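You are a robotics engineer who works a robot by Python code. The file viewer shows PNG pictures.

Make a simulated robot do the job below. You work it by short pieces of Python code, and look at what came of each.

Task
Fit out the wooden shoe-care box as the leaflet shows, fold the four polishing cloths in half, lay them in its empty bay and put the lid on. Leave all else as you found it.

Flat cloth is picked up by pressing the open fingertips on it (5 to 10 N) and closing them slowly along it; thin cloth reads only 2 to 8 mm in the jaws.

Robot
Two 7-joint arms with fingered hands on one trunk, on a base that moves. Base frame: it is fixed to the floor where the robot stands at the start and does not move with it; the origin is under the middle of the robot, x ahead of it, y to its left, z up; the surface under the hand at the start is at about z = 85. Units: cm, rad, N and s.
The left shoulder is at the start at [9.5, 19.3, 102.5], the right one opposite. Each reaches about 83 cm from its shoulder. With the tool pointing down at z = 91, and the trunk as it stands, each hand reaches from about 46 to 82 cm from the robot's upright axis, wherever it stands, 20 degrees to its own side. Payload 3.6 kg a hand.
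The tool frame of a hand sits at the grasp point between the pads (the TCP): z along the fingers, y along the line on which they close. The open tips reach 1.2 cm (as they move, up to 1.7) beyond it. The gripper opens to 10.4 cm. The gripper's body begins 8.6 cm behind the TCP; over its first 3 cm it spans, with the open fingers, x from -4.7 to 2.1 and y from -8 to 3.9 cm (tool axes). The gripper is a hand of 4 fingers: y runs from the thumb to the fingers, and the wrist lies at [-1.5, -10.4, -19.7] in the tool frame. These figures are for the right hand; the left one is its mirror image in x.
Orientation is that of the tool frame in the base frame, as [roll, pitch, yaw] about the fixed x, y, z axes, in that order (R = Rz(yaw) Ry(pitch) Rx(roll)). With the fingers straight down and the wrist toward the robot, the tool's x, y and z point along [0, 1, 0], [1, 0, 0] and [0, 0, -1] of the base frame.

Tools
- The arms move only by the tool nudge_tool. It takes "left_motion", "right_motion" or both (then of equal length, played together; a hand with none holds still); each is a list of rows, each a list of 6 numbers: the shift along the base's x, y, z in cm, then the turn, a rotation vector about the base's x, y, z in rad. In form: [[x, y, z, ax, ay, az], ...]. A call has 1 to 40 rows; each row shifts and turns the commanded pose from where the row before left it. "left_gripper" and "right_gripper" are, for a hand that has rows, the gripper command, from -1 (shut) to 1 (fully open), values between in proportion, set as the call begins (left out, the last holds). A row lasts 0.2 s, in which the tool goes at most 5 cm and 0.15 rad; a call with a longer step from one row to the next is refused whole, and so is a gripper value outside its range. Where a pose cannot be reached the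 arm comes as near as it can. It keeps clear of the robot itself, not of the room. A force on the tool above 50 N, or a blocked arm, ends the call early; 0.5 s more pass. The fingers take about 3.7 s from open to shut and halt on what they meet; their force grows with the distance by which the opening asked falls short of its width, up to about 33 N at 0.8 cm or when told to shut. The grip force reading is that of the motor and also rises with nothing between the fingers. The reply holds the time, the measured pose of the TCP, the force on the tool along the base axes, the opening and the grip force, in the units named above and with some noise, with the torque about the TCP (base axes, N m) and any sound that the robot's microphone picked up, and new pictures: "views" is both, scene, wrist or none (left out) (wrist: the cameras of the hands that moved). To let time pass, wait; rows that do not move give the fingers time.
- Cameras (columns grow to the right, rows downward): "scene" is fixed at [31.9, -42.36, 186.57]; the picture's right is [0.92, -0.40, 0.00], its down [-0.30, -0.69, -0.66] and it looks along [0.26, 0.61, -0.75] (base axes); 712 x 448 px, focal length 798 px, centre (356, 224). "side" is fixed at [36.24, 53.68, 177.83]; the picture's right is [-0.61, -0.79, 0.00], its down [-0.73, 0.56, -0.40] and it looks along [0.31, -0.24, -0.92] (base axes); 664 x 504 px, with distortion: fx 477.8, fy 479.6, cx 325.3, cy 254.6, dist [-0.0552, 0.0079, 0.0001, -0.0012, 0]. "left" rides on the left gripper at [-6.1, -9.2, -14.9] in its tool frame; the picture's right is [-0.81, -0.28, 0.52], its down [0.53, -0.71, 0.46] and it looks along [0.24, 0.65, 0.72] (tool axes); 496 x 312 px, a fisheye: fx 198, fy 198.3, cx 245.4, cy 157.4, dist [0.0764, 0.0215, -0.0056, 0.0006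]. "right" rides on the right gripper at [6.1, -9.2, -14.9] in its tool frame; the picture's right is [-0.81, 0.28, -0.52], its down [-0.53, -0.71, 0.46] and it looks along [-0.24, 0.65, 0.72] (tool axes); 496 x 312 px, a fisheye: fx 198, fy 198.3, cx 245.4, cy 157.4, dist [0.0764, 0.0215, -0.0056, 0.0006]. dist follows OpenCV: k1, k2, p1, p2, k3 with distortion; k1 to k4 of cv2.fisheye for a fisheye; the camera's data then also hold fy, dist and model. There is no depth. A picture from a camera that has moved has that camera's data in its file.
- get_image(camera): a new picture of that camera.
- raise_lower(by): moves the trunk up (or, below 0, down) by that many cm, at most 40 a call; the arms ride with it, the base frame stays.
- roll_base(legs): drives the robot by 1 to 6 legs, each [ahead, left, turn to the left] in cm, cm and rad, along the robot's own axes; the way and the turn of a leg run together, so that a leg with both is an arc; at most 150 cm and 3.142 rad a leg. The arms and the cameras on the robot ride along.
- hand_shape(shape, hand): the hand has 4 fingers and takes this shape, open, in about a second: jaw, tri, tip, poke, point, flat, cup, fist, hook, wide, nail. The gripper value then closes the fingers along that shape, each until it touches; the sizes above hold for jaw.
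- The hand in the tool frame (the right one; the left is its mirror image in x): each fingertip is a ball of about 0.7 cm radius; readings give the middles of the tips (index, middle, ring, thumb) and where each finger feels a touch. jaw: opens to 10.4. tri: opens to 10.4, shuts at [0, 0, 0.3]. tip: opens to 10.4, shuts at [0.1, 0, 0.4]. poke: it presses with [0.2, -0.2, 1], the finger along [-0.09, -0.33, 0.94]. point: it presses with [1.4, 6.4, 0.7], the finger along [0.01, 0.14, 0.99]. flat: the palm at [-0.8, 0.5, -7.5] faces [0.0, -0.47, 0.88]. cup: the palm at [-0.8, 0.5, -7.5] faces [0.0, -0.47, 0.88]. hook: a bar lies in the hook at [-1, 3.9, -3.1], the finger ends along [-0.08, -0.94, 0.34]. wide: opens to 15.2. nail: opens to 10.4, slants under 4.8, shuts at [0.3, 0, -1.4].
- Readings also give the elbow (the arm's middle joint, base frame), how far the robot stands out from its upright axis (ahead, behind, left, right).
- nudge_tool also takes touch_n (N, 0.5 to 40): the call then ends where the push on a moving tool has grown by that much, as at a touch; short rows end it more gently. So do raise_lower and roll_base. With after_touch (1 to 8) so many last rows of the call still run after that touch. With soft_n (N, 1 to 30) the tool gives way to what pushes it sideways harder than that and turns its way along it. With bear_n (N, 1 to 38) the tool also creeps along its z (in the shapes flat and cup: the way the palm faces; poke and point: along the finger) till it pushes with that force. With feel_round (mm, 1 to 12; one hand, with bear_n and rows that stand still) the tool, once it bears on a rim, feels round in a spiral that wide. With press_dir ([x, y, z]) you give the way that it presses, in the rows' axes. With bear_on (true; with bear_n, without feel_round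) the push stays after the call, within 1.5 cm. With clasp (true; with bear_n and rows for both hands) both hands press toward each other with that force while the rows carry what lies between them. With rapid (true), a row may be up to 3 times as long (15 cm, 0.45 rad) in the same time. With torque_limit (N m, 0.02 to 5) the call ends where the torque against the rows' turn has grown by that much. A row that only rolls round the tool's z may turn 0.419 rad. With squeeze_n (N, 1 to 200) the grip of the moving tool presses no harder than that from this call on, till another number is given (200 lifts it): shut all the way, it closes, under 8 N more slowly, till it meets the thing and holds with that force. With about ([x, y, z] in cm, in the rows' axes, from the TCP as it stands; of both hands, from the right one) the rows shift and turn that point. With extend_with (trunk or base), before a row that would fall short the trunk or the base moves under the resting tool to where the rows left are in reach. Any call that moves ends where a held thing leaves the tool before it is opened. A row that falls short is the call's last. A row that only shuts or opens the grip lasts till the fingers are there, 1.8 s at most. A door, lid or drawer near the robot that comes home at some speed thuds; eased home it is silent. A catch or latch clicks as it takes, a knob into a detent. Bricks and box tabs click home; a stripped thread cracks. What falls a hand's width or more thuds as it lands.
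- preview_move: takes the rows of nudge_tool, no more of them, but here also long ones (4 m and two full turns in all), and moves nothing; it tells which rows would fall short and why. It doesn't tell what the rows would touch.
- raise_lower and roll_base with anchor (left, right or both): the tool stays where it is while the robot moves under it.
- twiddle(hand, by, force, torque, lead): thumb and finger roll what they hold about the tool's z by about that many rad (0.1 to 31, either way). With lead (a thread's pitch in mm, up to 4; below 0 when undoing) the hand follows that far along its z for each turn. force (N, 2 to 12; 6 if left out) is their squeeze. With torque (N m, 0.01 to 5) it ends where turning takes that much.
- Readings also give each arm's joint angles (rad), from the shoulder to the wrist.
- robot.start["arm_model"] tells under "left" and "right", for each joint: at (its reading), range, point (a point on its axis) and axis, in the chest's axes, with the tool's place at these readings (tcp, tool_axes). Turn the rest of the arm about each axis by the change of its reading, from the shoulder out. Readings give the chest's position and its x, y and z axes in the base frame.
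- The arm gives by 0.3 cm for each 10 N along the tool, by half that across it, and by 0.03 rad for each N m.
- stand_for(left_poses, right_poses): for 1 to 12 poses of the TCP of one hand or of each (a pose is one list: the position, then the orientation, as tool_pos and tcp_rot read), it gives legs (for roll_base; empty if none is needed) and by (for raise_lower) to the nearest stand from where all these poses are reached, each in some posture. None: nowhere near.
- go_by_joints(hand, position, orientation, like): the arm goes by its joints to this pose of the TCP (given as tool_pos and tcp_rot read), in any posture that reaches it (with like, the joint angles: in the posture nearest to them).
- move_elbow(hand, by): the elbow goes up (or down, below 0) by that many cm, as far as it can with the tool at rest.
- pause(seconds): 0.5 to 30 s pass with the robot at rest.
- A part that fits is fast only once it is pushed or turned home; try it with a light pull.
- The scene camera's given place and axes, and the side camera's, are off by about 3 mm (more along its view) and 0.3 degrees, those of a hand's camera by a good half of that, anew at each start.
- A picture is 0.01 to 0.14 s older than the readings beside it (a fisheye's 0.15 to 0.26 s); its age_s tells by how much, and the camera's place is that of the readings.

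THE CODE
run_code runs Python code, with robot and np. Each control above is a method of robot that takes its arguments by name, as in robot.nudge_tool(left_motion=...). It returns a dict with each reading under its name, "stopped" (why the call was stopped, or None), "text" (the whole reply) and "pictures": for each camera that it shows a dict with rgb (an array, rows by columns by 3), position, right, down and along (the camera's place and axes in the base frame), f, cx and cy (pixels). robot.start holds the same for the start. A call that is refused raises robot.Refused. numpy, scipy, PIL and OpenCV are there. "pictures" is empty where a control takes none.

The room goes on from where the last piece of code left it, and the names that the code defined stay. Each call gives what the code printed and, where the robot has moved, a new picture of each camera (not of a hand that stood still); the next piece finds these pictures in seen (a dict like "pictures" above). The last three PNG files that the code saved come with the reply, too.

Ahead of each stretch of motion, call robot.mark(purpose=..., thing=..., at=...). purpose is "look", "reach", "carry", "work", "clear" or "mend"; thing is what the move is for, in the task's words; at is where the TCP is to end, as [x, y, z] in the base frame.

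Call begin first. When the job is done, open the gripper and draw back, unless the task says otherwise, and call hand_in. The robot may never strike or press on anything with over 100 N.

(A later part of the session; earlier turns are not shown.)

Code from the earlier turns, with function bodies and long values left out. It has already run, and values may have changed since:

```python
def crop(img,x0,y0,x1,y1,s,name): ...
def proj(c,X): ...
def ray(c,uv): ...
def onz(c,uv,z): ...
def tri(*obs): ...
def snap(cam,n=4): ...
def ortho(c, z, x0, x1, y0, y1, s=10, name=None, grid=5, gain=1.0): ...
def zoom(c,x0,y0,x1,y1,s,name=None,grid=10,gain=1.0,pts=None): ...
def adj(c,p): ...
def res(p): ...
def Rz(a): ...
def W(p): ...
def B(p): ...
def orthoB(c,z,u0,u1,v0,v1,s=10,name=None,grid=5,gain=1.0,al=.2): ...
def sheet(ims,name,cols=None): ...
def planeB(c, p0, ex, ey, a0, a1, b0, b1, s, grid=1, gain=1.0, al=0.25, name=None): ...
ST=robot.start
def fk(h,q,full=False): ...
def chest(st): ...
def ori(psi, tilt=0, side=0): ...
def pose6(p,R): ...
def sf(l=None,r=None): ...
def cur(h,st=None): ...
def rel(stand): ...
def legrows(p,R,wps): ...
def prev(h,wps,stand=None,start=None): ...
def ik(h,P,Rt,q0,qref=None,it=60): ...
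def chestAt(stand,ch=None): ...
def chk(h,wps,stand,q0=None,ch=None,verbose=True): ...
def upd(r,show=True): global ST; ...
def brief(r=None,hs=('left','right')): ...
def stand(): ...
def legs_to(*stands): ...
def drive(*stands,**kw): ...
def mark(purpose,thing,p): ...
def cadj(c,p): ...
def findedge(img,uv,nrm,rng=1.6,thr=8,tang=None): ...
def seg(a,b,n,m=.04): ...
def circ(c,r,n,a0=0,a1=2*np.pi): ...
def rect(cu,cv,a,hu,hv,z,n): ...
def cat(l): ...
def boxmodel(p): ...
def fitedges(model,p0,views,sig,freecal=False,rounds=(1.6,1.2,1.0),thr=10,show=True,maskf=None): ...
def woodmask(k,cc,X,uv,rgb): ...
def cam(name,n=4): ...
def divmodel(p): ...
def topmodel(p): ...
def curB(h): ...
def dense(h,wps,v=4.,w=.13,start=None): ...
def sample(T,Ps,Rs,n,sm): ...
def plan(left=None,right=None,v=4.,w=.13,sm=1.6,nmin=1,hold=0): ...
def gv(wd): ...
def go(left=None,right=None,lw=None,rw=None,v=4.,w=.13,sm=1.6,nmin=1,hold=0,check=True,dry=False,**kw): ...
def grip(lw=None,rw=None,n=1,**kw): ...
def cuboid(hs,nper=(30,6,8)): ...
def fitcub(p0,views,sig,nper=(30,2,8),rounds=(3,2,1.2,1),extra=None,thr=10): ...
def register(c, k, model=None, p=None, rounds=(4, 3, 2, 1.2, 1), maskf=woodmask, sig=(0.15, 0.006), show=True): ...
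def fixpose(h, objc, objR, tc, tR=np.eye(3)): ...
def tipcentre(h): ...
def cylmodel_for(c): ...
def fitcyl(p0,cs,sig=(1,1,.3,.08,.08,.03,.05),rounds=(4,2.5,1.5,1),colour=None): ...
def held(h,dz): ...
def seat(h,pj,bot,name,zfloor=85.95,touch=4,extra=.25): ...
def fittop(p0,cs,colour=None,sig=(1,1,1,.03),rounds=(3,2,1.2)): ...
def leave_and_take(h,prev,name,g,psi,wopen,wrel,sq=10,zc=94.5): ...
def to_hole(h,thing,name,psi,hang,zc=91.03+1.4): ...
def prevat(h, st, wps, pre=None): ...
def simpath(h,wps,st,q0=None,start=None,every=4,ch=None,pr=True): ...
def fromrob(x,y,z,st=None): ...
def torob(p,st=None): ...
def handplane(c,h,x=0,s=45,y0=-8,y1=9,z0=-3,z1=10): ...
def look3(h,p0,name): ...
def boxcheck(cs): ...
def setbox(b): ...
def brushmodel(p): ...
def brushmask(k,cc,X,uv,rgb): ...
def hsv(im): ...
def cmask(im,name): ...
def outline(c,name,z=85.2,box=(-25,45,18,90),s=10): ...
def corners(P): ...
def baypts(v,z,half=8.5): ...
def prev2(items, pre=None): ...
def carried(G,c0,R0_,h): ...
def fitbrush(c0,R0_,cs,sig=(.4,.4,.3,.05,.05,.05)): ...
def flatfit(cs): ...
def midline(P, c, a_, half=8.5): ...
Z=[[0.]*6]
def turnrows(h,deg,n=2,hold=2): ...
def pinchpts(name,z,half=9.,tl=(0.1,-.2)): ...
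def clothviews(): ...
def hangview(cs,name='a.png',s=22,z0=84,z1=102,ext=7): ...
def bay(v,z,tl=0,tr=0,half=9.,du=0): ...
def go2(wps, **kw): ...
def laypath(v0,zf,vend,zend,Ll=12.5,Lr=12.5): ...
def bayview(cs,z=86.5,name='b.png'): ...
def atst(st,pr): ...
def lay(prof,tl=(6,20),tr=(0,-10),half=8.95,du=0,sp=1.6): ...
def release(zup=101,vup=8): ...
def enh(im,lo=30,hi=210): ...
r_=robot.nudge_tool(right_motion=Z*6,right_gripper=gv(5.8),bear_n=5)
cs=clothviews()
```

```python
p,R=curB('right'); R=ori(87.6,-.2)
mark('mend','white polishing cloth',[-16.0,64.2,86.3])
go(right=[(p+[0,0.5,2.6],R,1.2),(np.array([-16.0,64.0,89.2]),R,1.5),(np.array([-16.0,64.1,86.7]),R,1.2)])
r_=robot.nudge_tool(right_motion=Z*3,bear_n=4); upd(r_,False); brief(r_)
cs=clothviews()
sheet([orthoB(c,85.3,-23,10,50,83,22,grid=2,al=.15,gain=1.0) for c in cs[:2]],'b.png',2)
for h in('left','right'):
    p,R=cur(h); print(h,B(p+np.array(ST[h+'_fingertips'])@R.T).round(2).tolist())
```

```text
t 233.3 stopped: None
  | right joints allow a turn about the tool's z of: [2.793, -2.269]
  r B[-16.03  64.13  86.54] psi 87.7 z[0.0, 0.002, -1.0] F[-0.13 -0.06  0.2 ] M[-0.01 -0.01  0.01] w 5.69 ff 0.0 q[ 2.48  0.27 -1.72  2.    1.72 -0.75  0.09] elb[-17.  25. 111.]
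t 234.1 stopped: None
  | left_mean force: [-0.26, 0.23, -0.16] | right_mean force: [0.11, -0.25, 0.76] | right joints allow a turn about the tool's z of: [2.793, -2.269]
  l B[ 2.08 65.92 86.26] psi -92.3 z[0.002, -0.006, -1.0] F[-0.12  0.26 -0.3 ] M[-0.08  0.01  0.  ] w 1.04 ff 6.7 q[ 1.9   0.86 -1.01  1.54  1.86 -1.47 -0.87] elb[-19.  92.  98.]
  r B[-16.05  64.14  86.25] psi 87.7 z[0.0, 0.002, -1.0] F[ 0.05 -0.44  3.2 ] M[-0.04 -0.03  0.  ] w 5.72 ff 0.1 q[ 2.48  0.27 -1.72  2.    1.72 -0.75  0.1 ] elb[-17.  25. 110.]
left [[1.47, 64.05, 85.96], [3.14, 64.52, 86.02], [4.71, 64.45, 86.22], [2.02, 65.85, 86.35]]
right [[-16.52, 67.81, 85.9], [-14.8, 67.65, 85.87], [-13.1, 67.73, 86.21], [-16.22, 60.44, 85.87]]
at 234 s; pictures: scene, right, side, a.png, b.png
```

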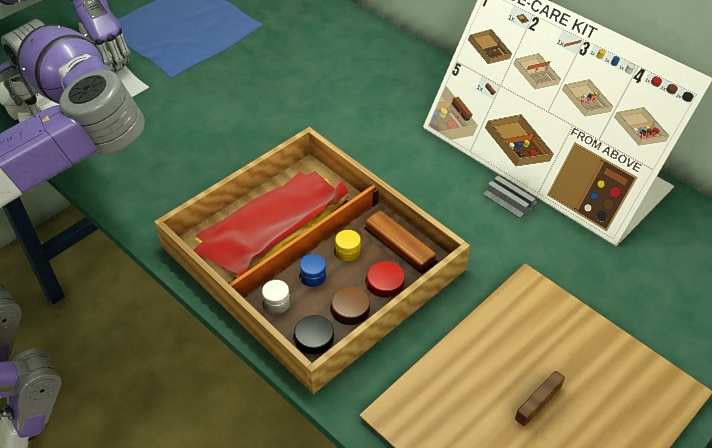

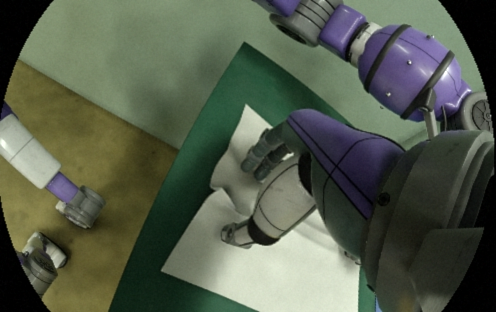

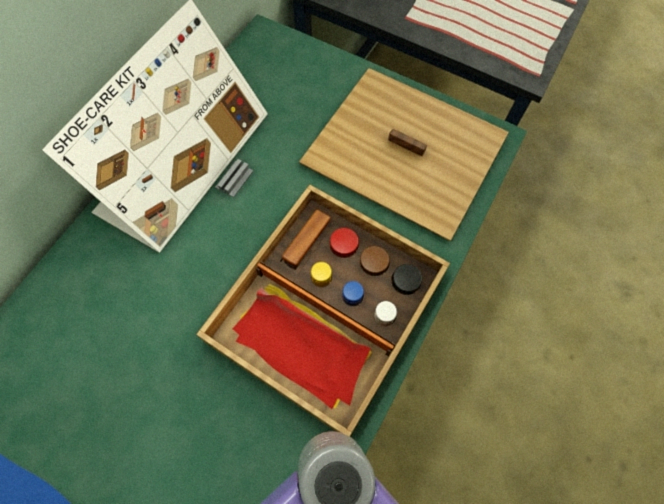

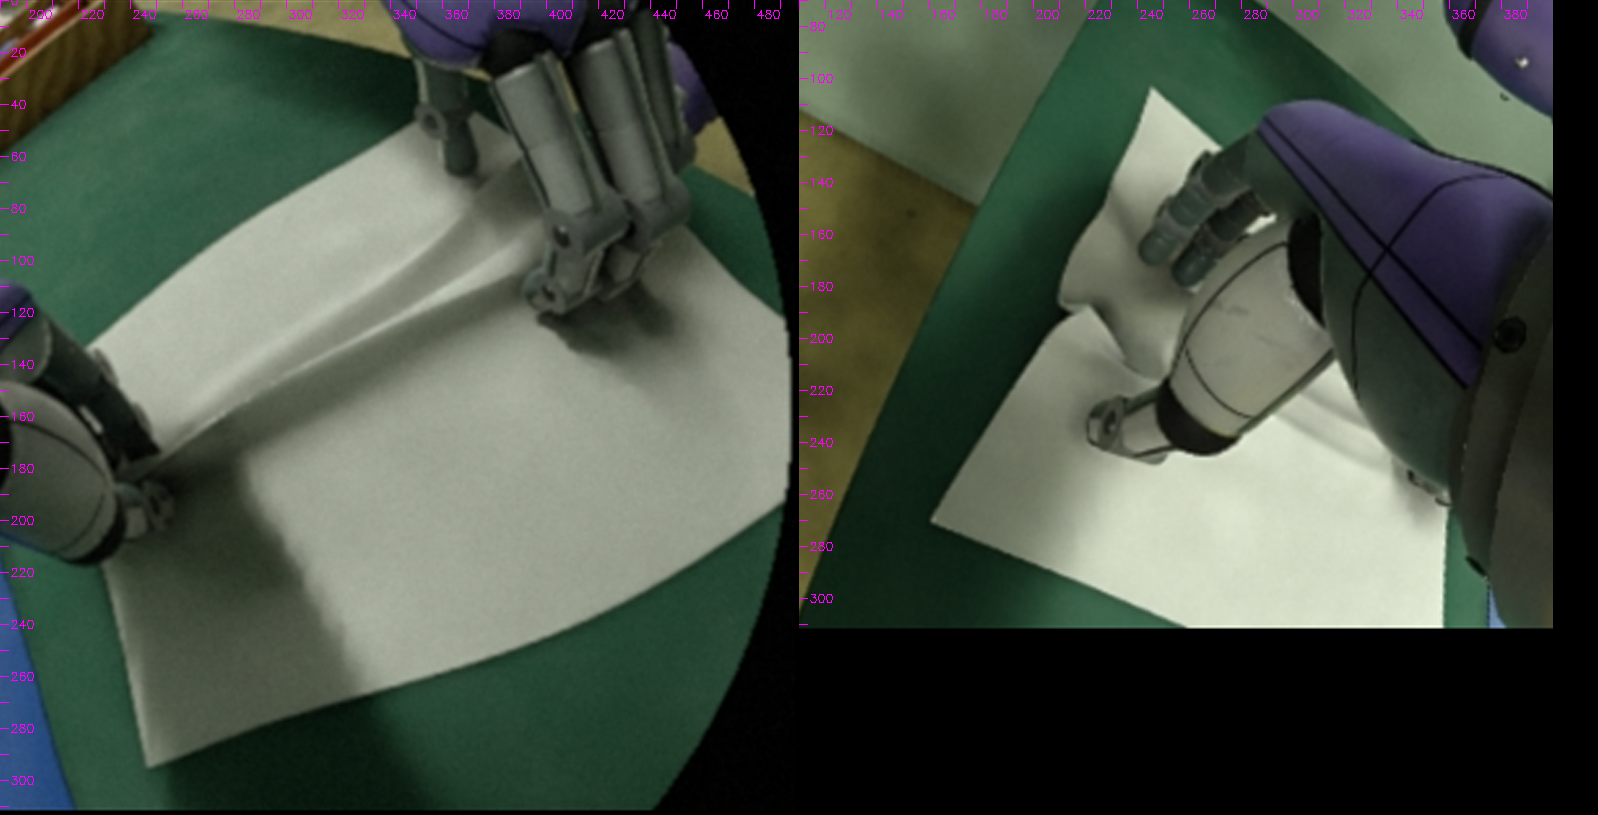

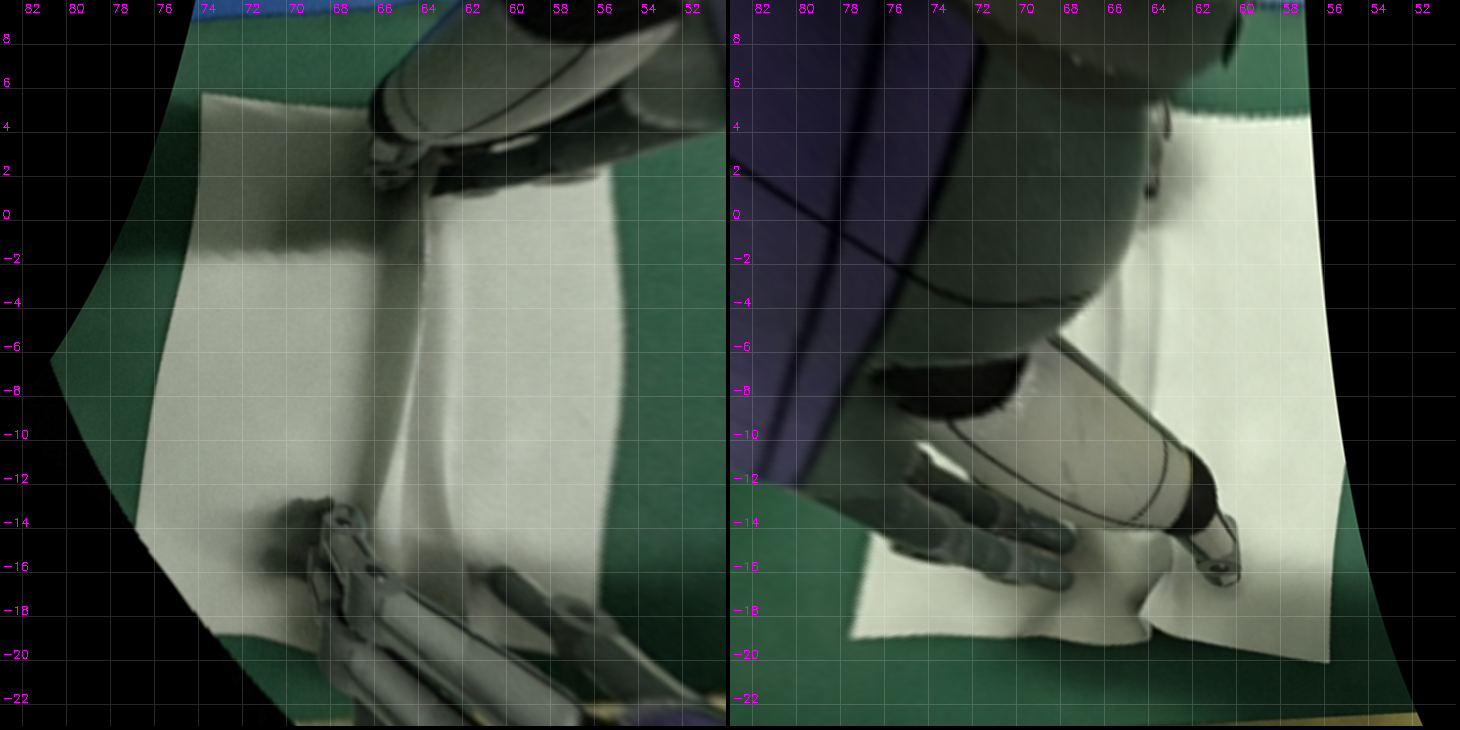

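```python
r_=robot.nudge_tool(right_motion=Z*6,right_gripper=gv(9.4),bear_n=5); upd(r_,False); brief(r_)
cs=clothviews()
sheet([orthoB(c,85.3,-23,10,50,83,22,grid=2,al=.15,gain=1.0) for c in cs[:2]],'b.png',2)
for h in('left','right'):
    p,R=cur(h); print(h,B(p+np.array(ST[h+'_fingertips'])@R.T).round(2).tolist())
```

```text
t 236.5 stopped: None
  | left_mean force: [-0.23, 0.27, -0.2] | right_mean force: [-0.16, 0.06, 5.92] | right joints allow a turn about the tool's z of: [2.793, -2.269]
  l B[ 2.08 65.92 86.25] psi -92.3 z[0.002, -0.006, -1.0] F[-0.31  0.32 -0.2 ] M[-0.09 -0.01  0.01] w 1.04 ff 6.8 q[ 1.9   0.86 -1.01  1.54  1.86 -1.47 -0.87] elb[-19.  92.  98.]
  r B[-16.07  64.2   86.2 ] psi 87.7 z[0.0, 0.006, -1.0] F[0.2  0.57 4.8 ] M[0.   0.   0.02] w 9.36 ff 0.7 q[ 2.47  0.27 -1.72  2.    1.71 -0.74  0.1 ] elb[-17.  25. 110.]
left [[1.47, 64.05, 85.95], [3.14, 64.52, 86.01], [4.71, 64.45, 86.21], [2.02, 65.85, 86.34]]
right [[-16.39, 68.99, 85.71], [-14.71, 69.73, 85.89], [-13.11, 68.89, 86.24], [-16.26, 59.03, 85.78]]
at 237 s; pictures: scene, right, side, a.png, b.png
```

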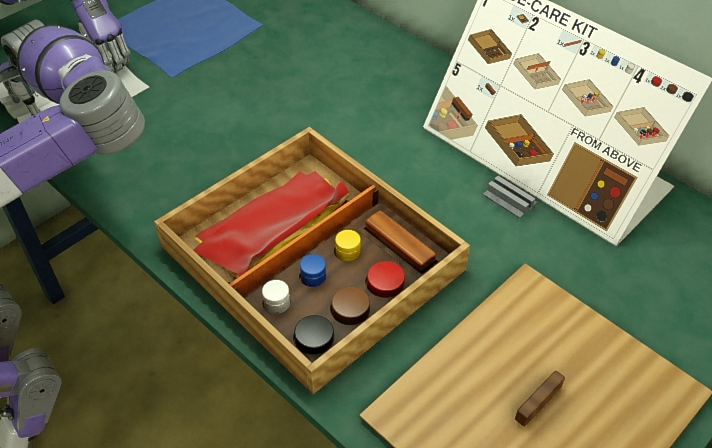

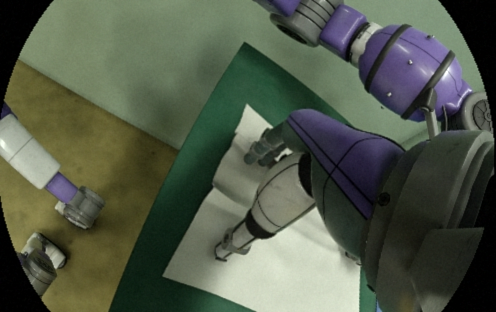

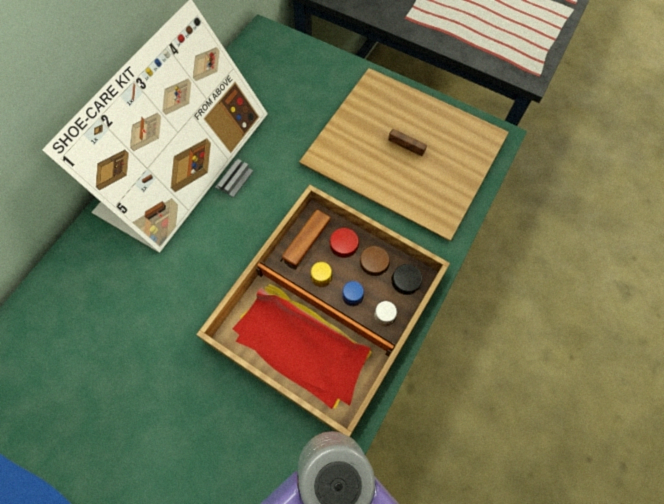

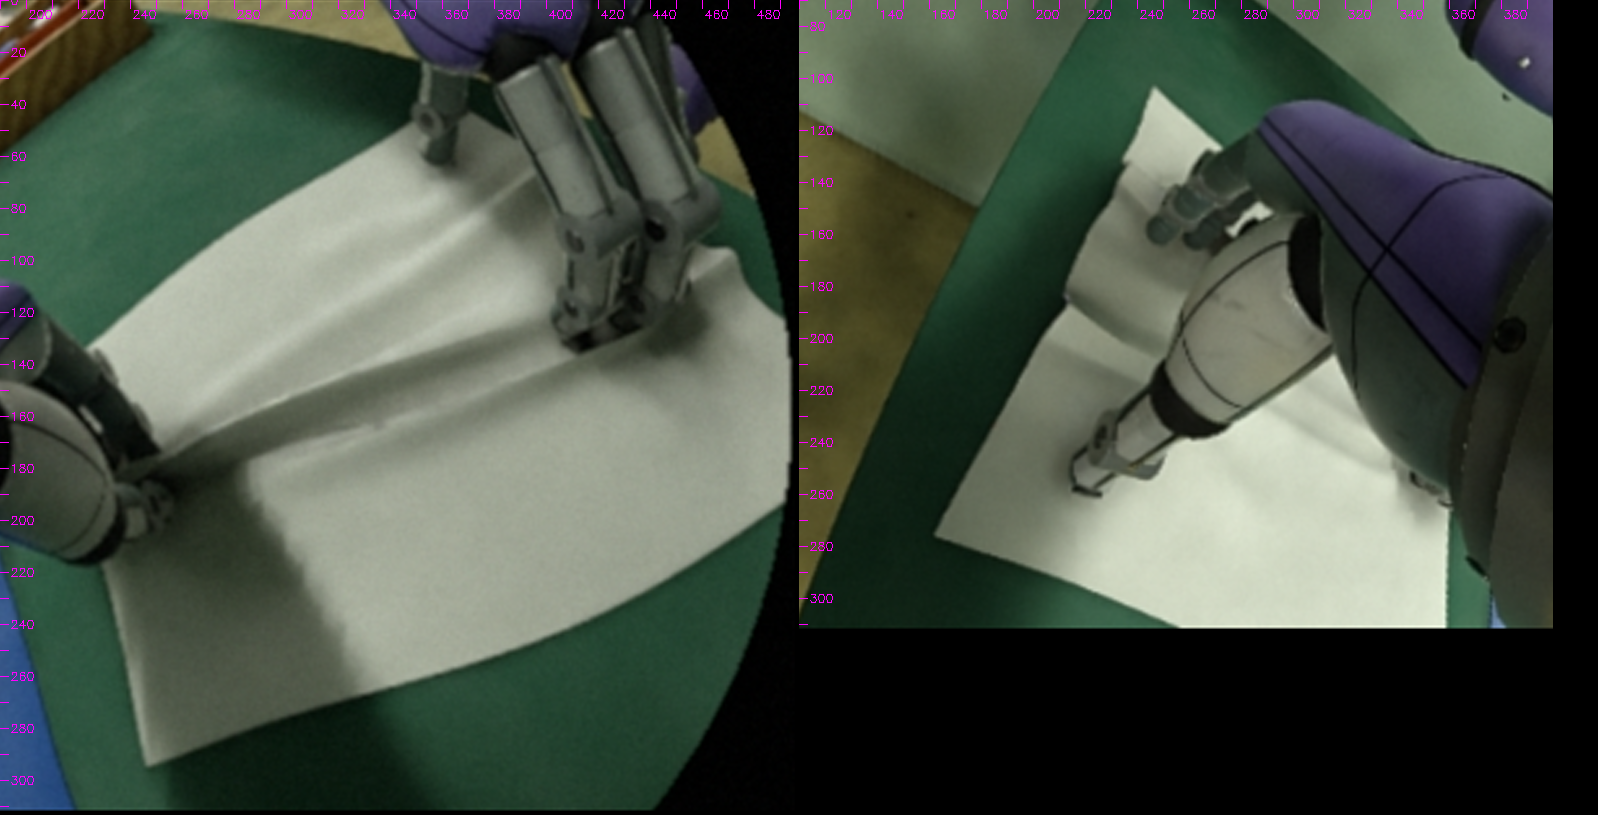

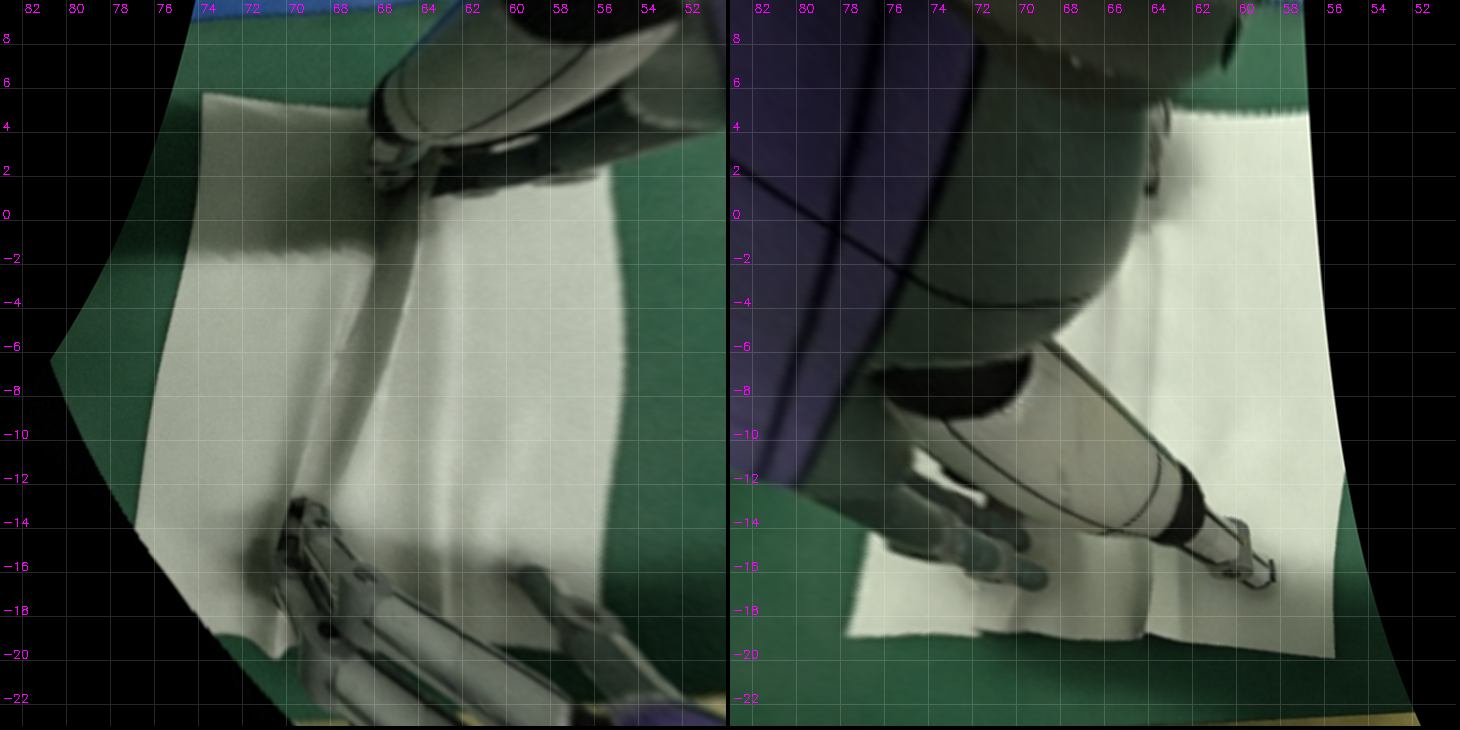

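```python
p,_=curB('right'); R=ori(86.5,1.0)
mark('mend','white polishing cloth',[-15.9,66.45,86.3])
go(right=[(p+[0,0,1.9],R,0.7)])
go(right=[(np.array([-15.9,66.45,88.3]),R,0.7)],rw=5.2,hold=2)
go(right=[(np.array([-15.9,66.45,86.7]),R,1.0)])
r_=robot.nudge_tool(right_motion=Z*3,bear_n=7); upd(r_,False); brief(r_)
cs=clothviews()
sheet([orthoB(c,85.3,-23,10,50,83,22,grid=2,al=.15,gain=1.0) for c in cs[:2]],'b.png',2)
for h in('left','right'):
    p,R=cur(h); print(h,B(p+np.array(ST[h+'_fingertips'])@R.T).round(2).tolist())
```

```text
t 237.9 stopped: None
  | right joints allow a turn about the tool's z of: [2.793, -2.269]
  r B[-15.99  64.09  87.94] psi 86.5 z[0.001, 0.013, -1.0] F[-0.13 -0.06  0.2 ] M[-0.01  0.    0.01] w 9.18 ff 0.1 q[ 2.5   0.28 -1.69  2.    1.73 -0.77  0.12] elb[-17.  25. 111.]
t 239.6 stopped: None
  | left_mean force: [-0.29, 0.2, -0.1] | right_mean force: [0.19, -0.3, 0.2] | right joints allow a turn about the tool's z of: [2.443, -1.92]
  r B[-15.95  66.47  88.25] psi 86.5 z[-0.001, 0.013, -1.0] F[ 0.24 -0.51  0.3 ] M[0.04 0.04 0.03] w 5.20 ff 0.1 q[ 2.49  0.21 -1.68  1.94  1.73 -0.78  0.14] elb[-17.  27. 111.]
t 240.9 stopped: None
  | right joints allow a turn about the tool's z of: [2.443, -1.92]
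  r B[-15.9   66.43  86.66] psi 86.5 z[-0.0, 0.025, -1.0] F[ 0.12 -0.26  0.3 ] M[0.01 0.03 0.03] w 5.20 ff 0.1 q[ 2.48  0.21 -1.71  1.95  1.69 -0.73  0.15] elb[-17.  27. 110.]
t 241.7 stopped: None
  | left_mean force: [-0.27, 0.25, -0.15] | right_mean force: [0.43, -0.43, 3.04] | right joints allow a turn about the tool's z of: [2.443, -1.92]
  l B[ 2.07 65.9  86.27] psi -92.3 z[0.002, -0.006, -1.0] F[ 0.01  0.32 -0.4 ] M[-0.07  0.01  0.  ] w 1.04 ff 6.8 q[ 1.9   0.86 -1.01  1.54  1.86 -1.47 -0.87] elb[-19.  92.  98.]
  r B[-15.87  66.48  86.32] psi 86.5 z[0.002, 0.027, -1.0] F[-0.11 -0.92  8.2 ] M[-0.1  -0.05 -0.03] w 5.20 ff 0.1 q[ 2.47  0.21 -1.72  1.96  1.67 -0.72  0.16] elb[-17.  27. 110.]
left [[1.46, 64.03, 85.97], [3.12, 64.5, 86.03], [4.7, 64.43, 86.23], [2.0, 65.83, 86.36]]
right [[-16.26, 69.84, 85.96], [-14.6, 69.66, 86.1], [-12.86, 69.79, 86.35], [-16.09, 63.07, 85.91]]
at 242 s; pictures: scene, right, side, a.png, b.png
```

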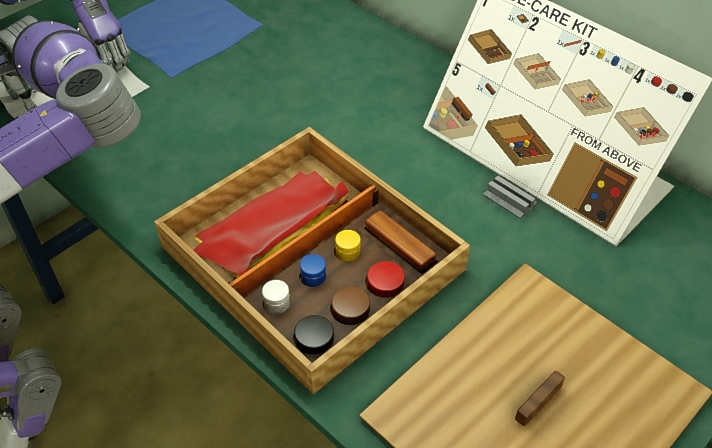

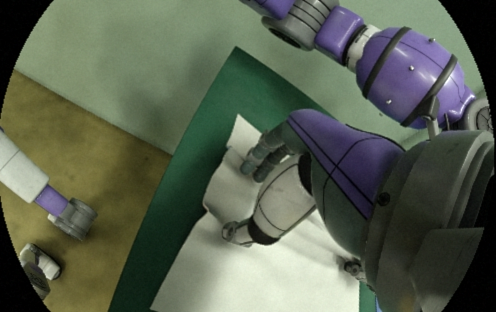

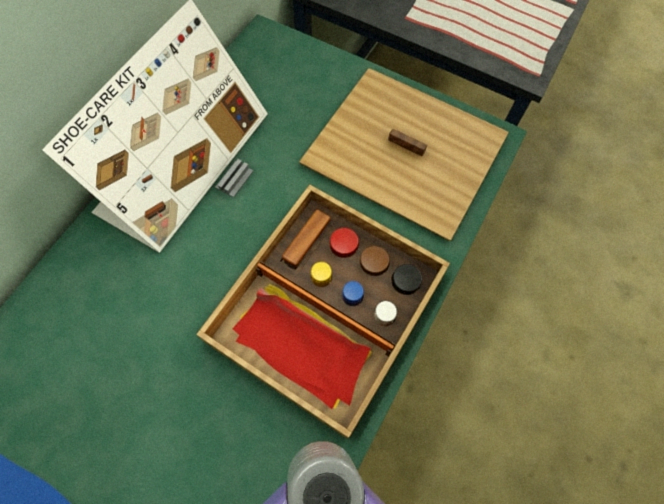

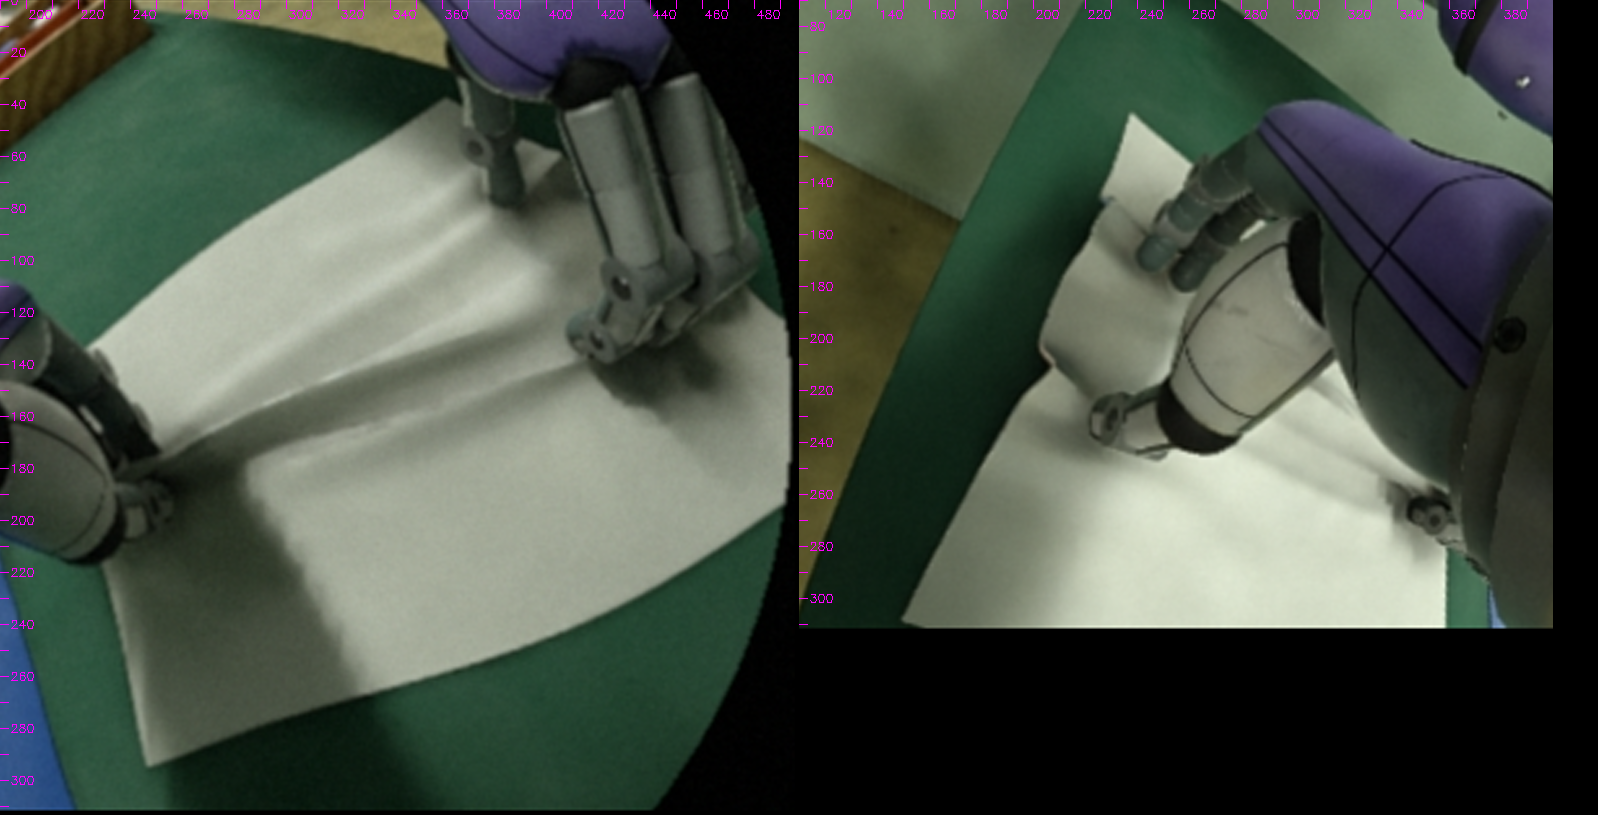

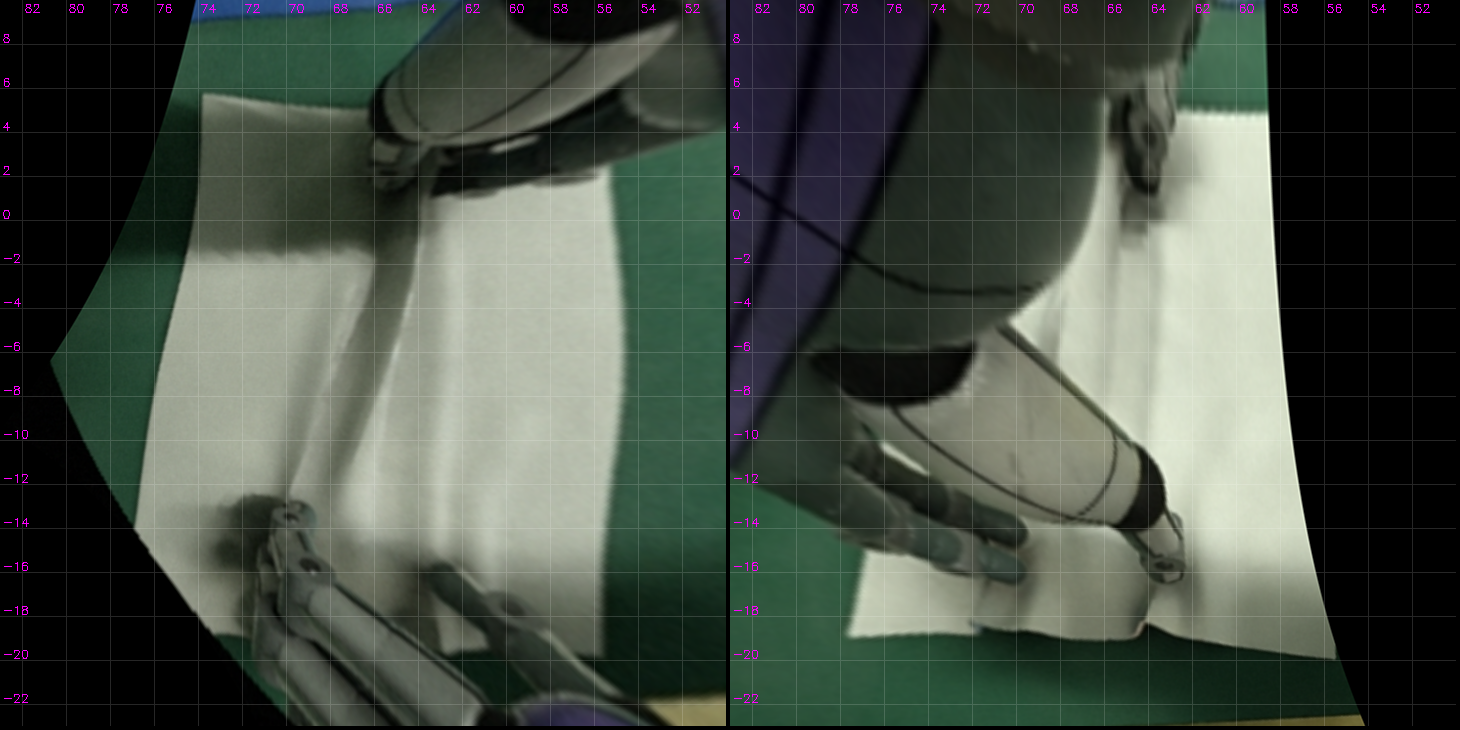

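```python
mark('mend','white polishing cloth',curB('right')[0])
r_=robot.nudge_tool(right_motion=Z*6,right_gripper=gv(3.0),bear_n=7,squeeze_n=7); upd(r_,False); brief(r_)
cs=clothviews()
sheet([orthoB(c,85.3,-23,10,50,83,22,grid=2,al=.15,gain=1.0) for c in cs[:2]],'b.png',2)
for h in('left','right'):
    p,R=cur(h); print(h,B(p+np.array(ST[h+'_fingertips'])@R.T).round(2).tolist())
```

```text
t 243.9 stopped: None
  | left_mean force: [-0.22, 0.35, -0.26] | right_mean force: [0.83, -3.54, 6.23] | right joints allow a turn about the tool's z of: [2.443, -1.92]
  l B[ 2.07 65.91 86.26] psi -92.3 z[0.002, -0.006, -1.0] F[ 0.23  0.34 -0.3 ] M[-0.08  0.03 -0.01] w 1.04 ff 6.6 q[ 1.9   0.86 -1.01  1.54  1.86 -1.47 -0.87] elb[-19.  92.  98.]
  r B[-15.9   66.42  86.25] psi 86.5 z[0.001, 0.018, -1.0] F[-0.7  -1.98  5.4 ] M[-0.14 -0.01 -0.02] w 2.70 ff 1.6 q[ 2.47  0.2  -1.72  1.95  1.68 -0.73  0.16] elb[-17.  27. 110.]
left [[1.46, 64.04, 85.96], [3.12, 64.51, 86.02], [4.7, 64.44, 86.22], [2.01, 65.84, 86.35]]
right [[-16.4, 68.31, 86.0], [-14.65, 68.37, 85.98], [-13.05, 67.79, 86.29], [-16.03, 64.56, 86.08]]
at 244 s; pictures: scene, right, side, a.png, b.png
```

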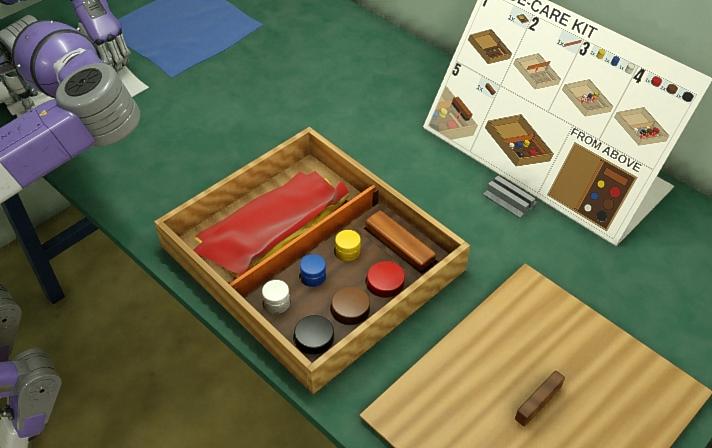

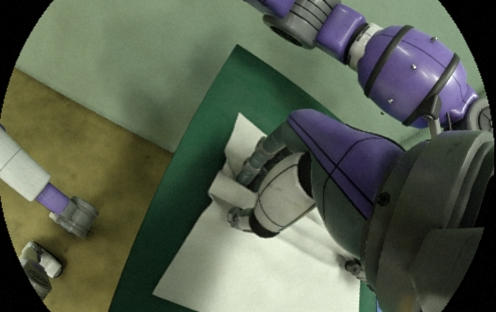

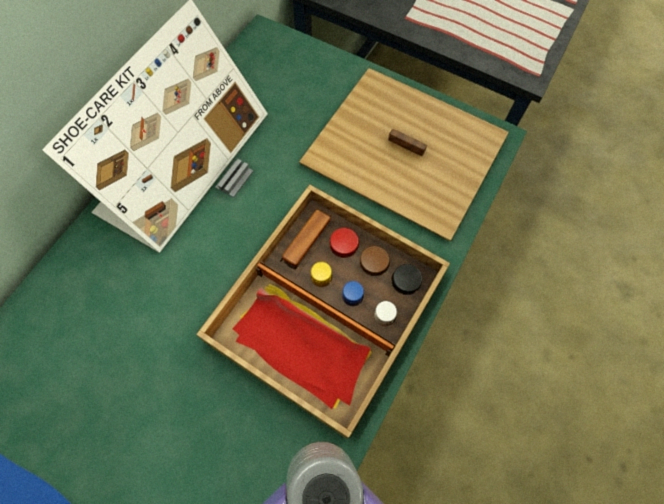

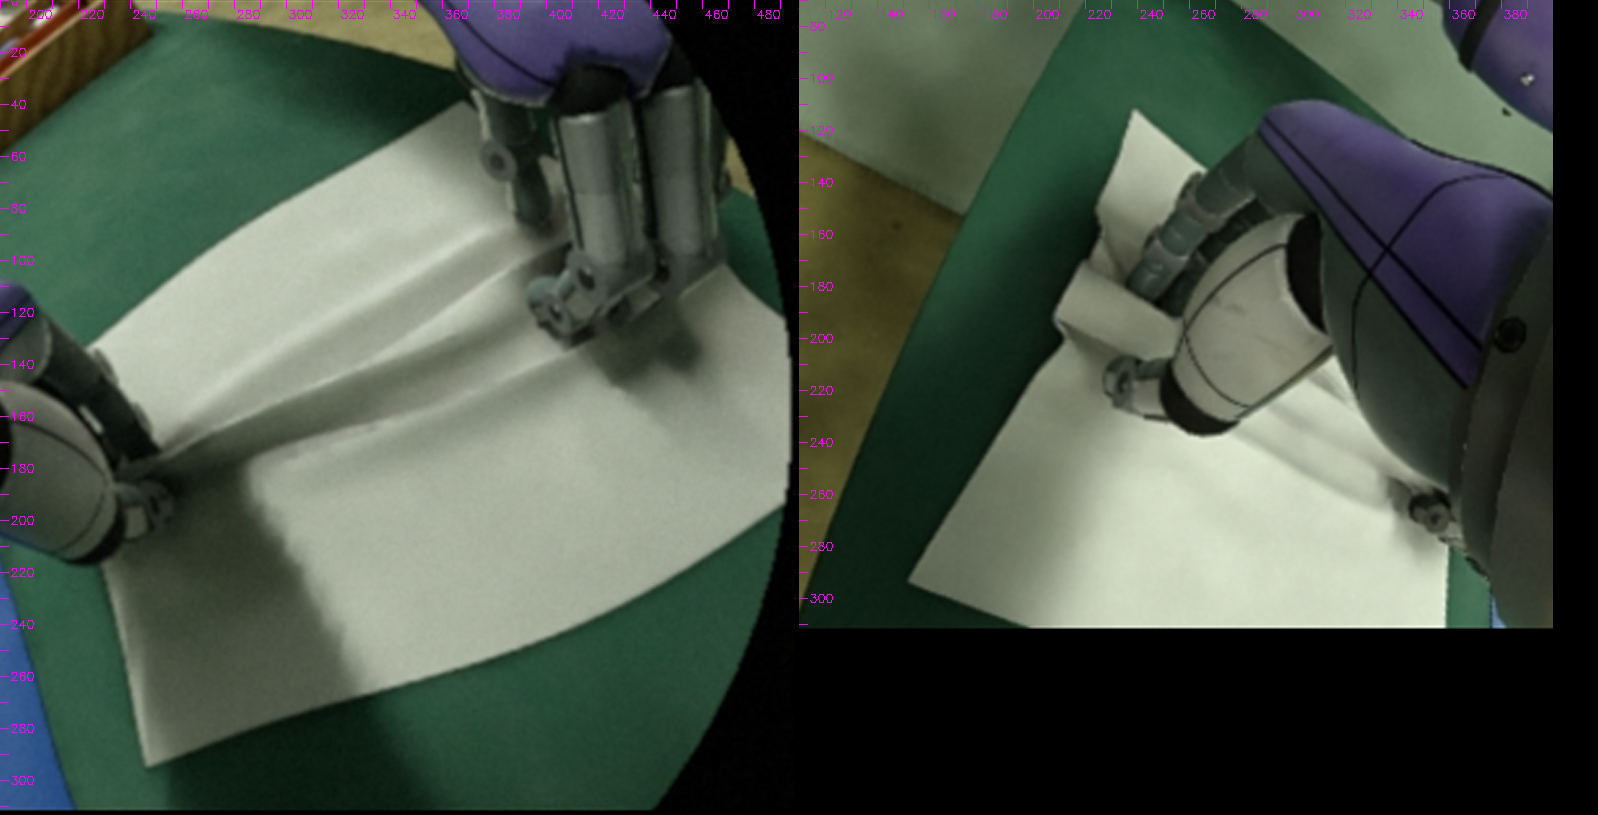

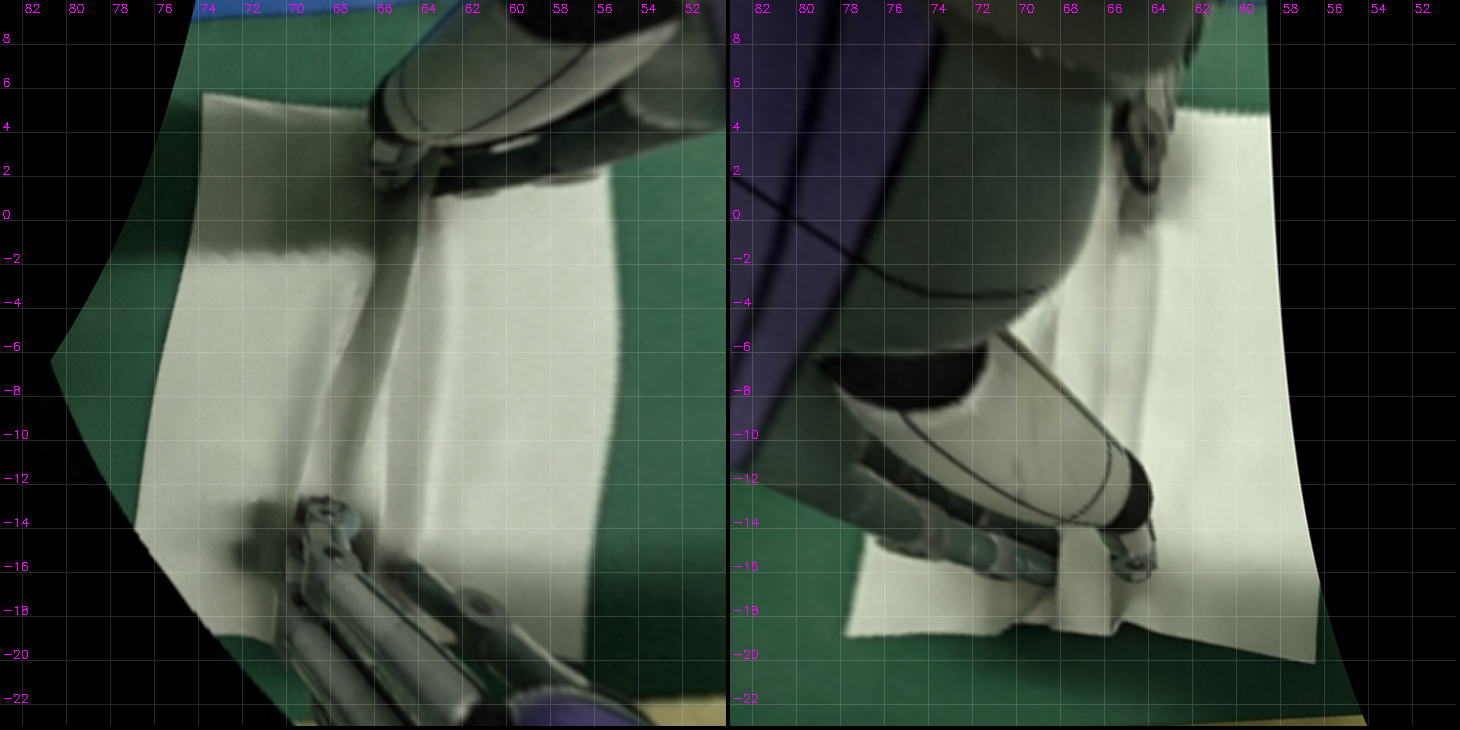

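```python
r_=robot.nudge_tool(right_motion=Z*8,right_gripper=-1,bear_n=7,squeeze_n=7); upd(r_,False); brief(r_)
cs=clothviews()
sheet([orthoB(c,85.3,-23,10,50,83,22,grid=2,al=.15,gain=1.0) for c in cs[:2]],'b.png',2)
sheet([enh(zoom(cs[1],185,140,285,250,7)),enh(zoom(cs[0],340,40,450,150,7))],'c.png',2)
for h in('left','right'):
    p,R=cur(h); print(h,B(p+np.array(ST[h+'_fingertips'])@R.T).round(2).tolist())
```

```text
t 246.0 stopped: None
  | left_mean force: [-0.26, 0.17, -0.06] | right_mean force: [0.51, -0.89, 5.78] | right joints allow a turn about the tool's z of: [2.269, -1.92]
  l B[ 2.08 65.93 86.26] psi -92.3 z[0.002, -0.006, -1.0] F[-0.09  0.03 -0.1 ] M[-0.05 -0.    0.01] w 1.04 ff 6.9 q[ 1.9   0.86 -1.01  1.54  1.86 -1.47 -0.87] elb[-19.  92.  98.]
  r B[-15.88  66.57  86.1 ] psi 86.5 z[0.005, 0.026, -1.0] F[0.26 1.92 6.4 ] M[ 0.05 -0.05  0.05] w 1.51 ff 6.7 q[ 2.46  0.21 -1.72  1.96  1.66 -0.72  0.17] elb[-17.  27. 110.]
left [[1.47, 64.06, 85.96], [3.13, 64.53, 86.02], [4.71, 64.46, 86.22], [2.01, 65.86, 86.35]]
right [[-16.54, 67.78, 85.85], [-14.59, 67.98, 85.87], [-13.15, 67.42, 86.14], [-16.03, 65.79, 85.97]]
at 246 s; pictures: scene, right, side, a.png, b.png, c.png
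```

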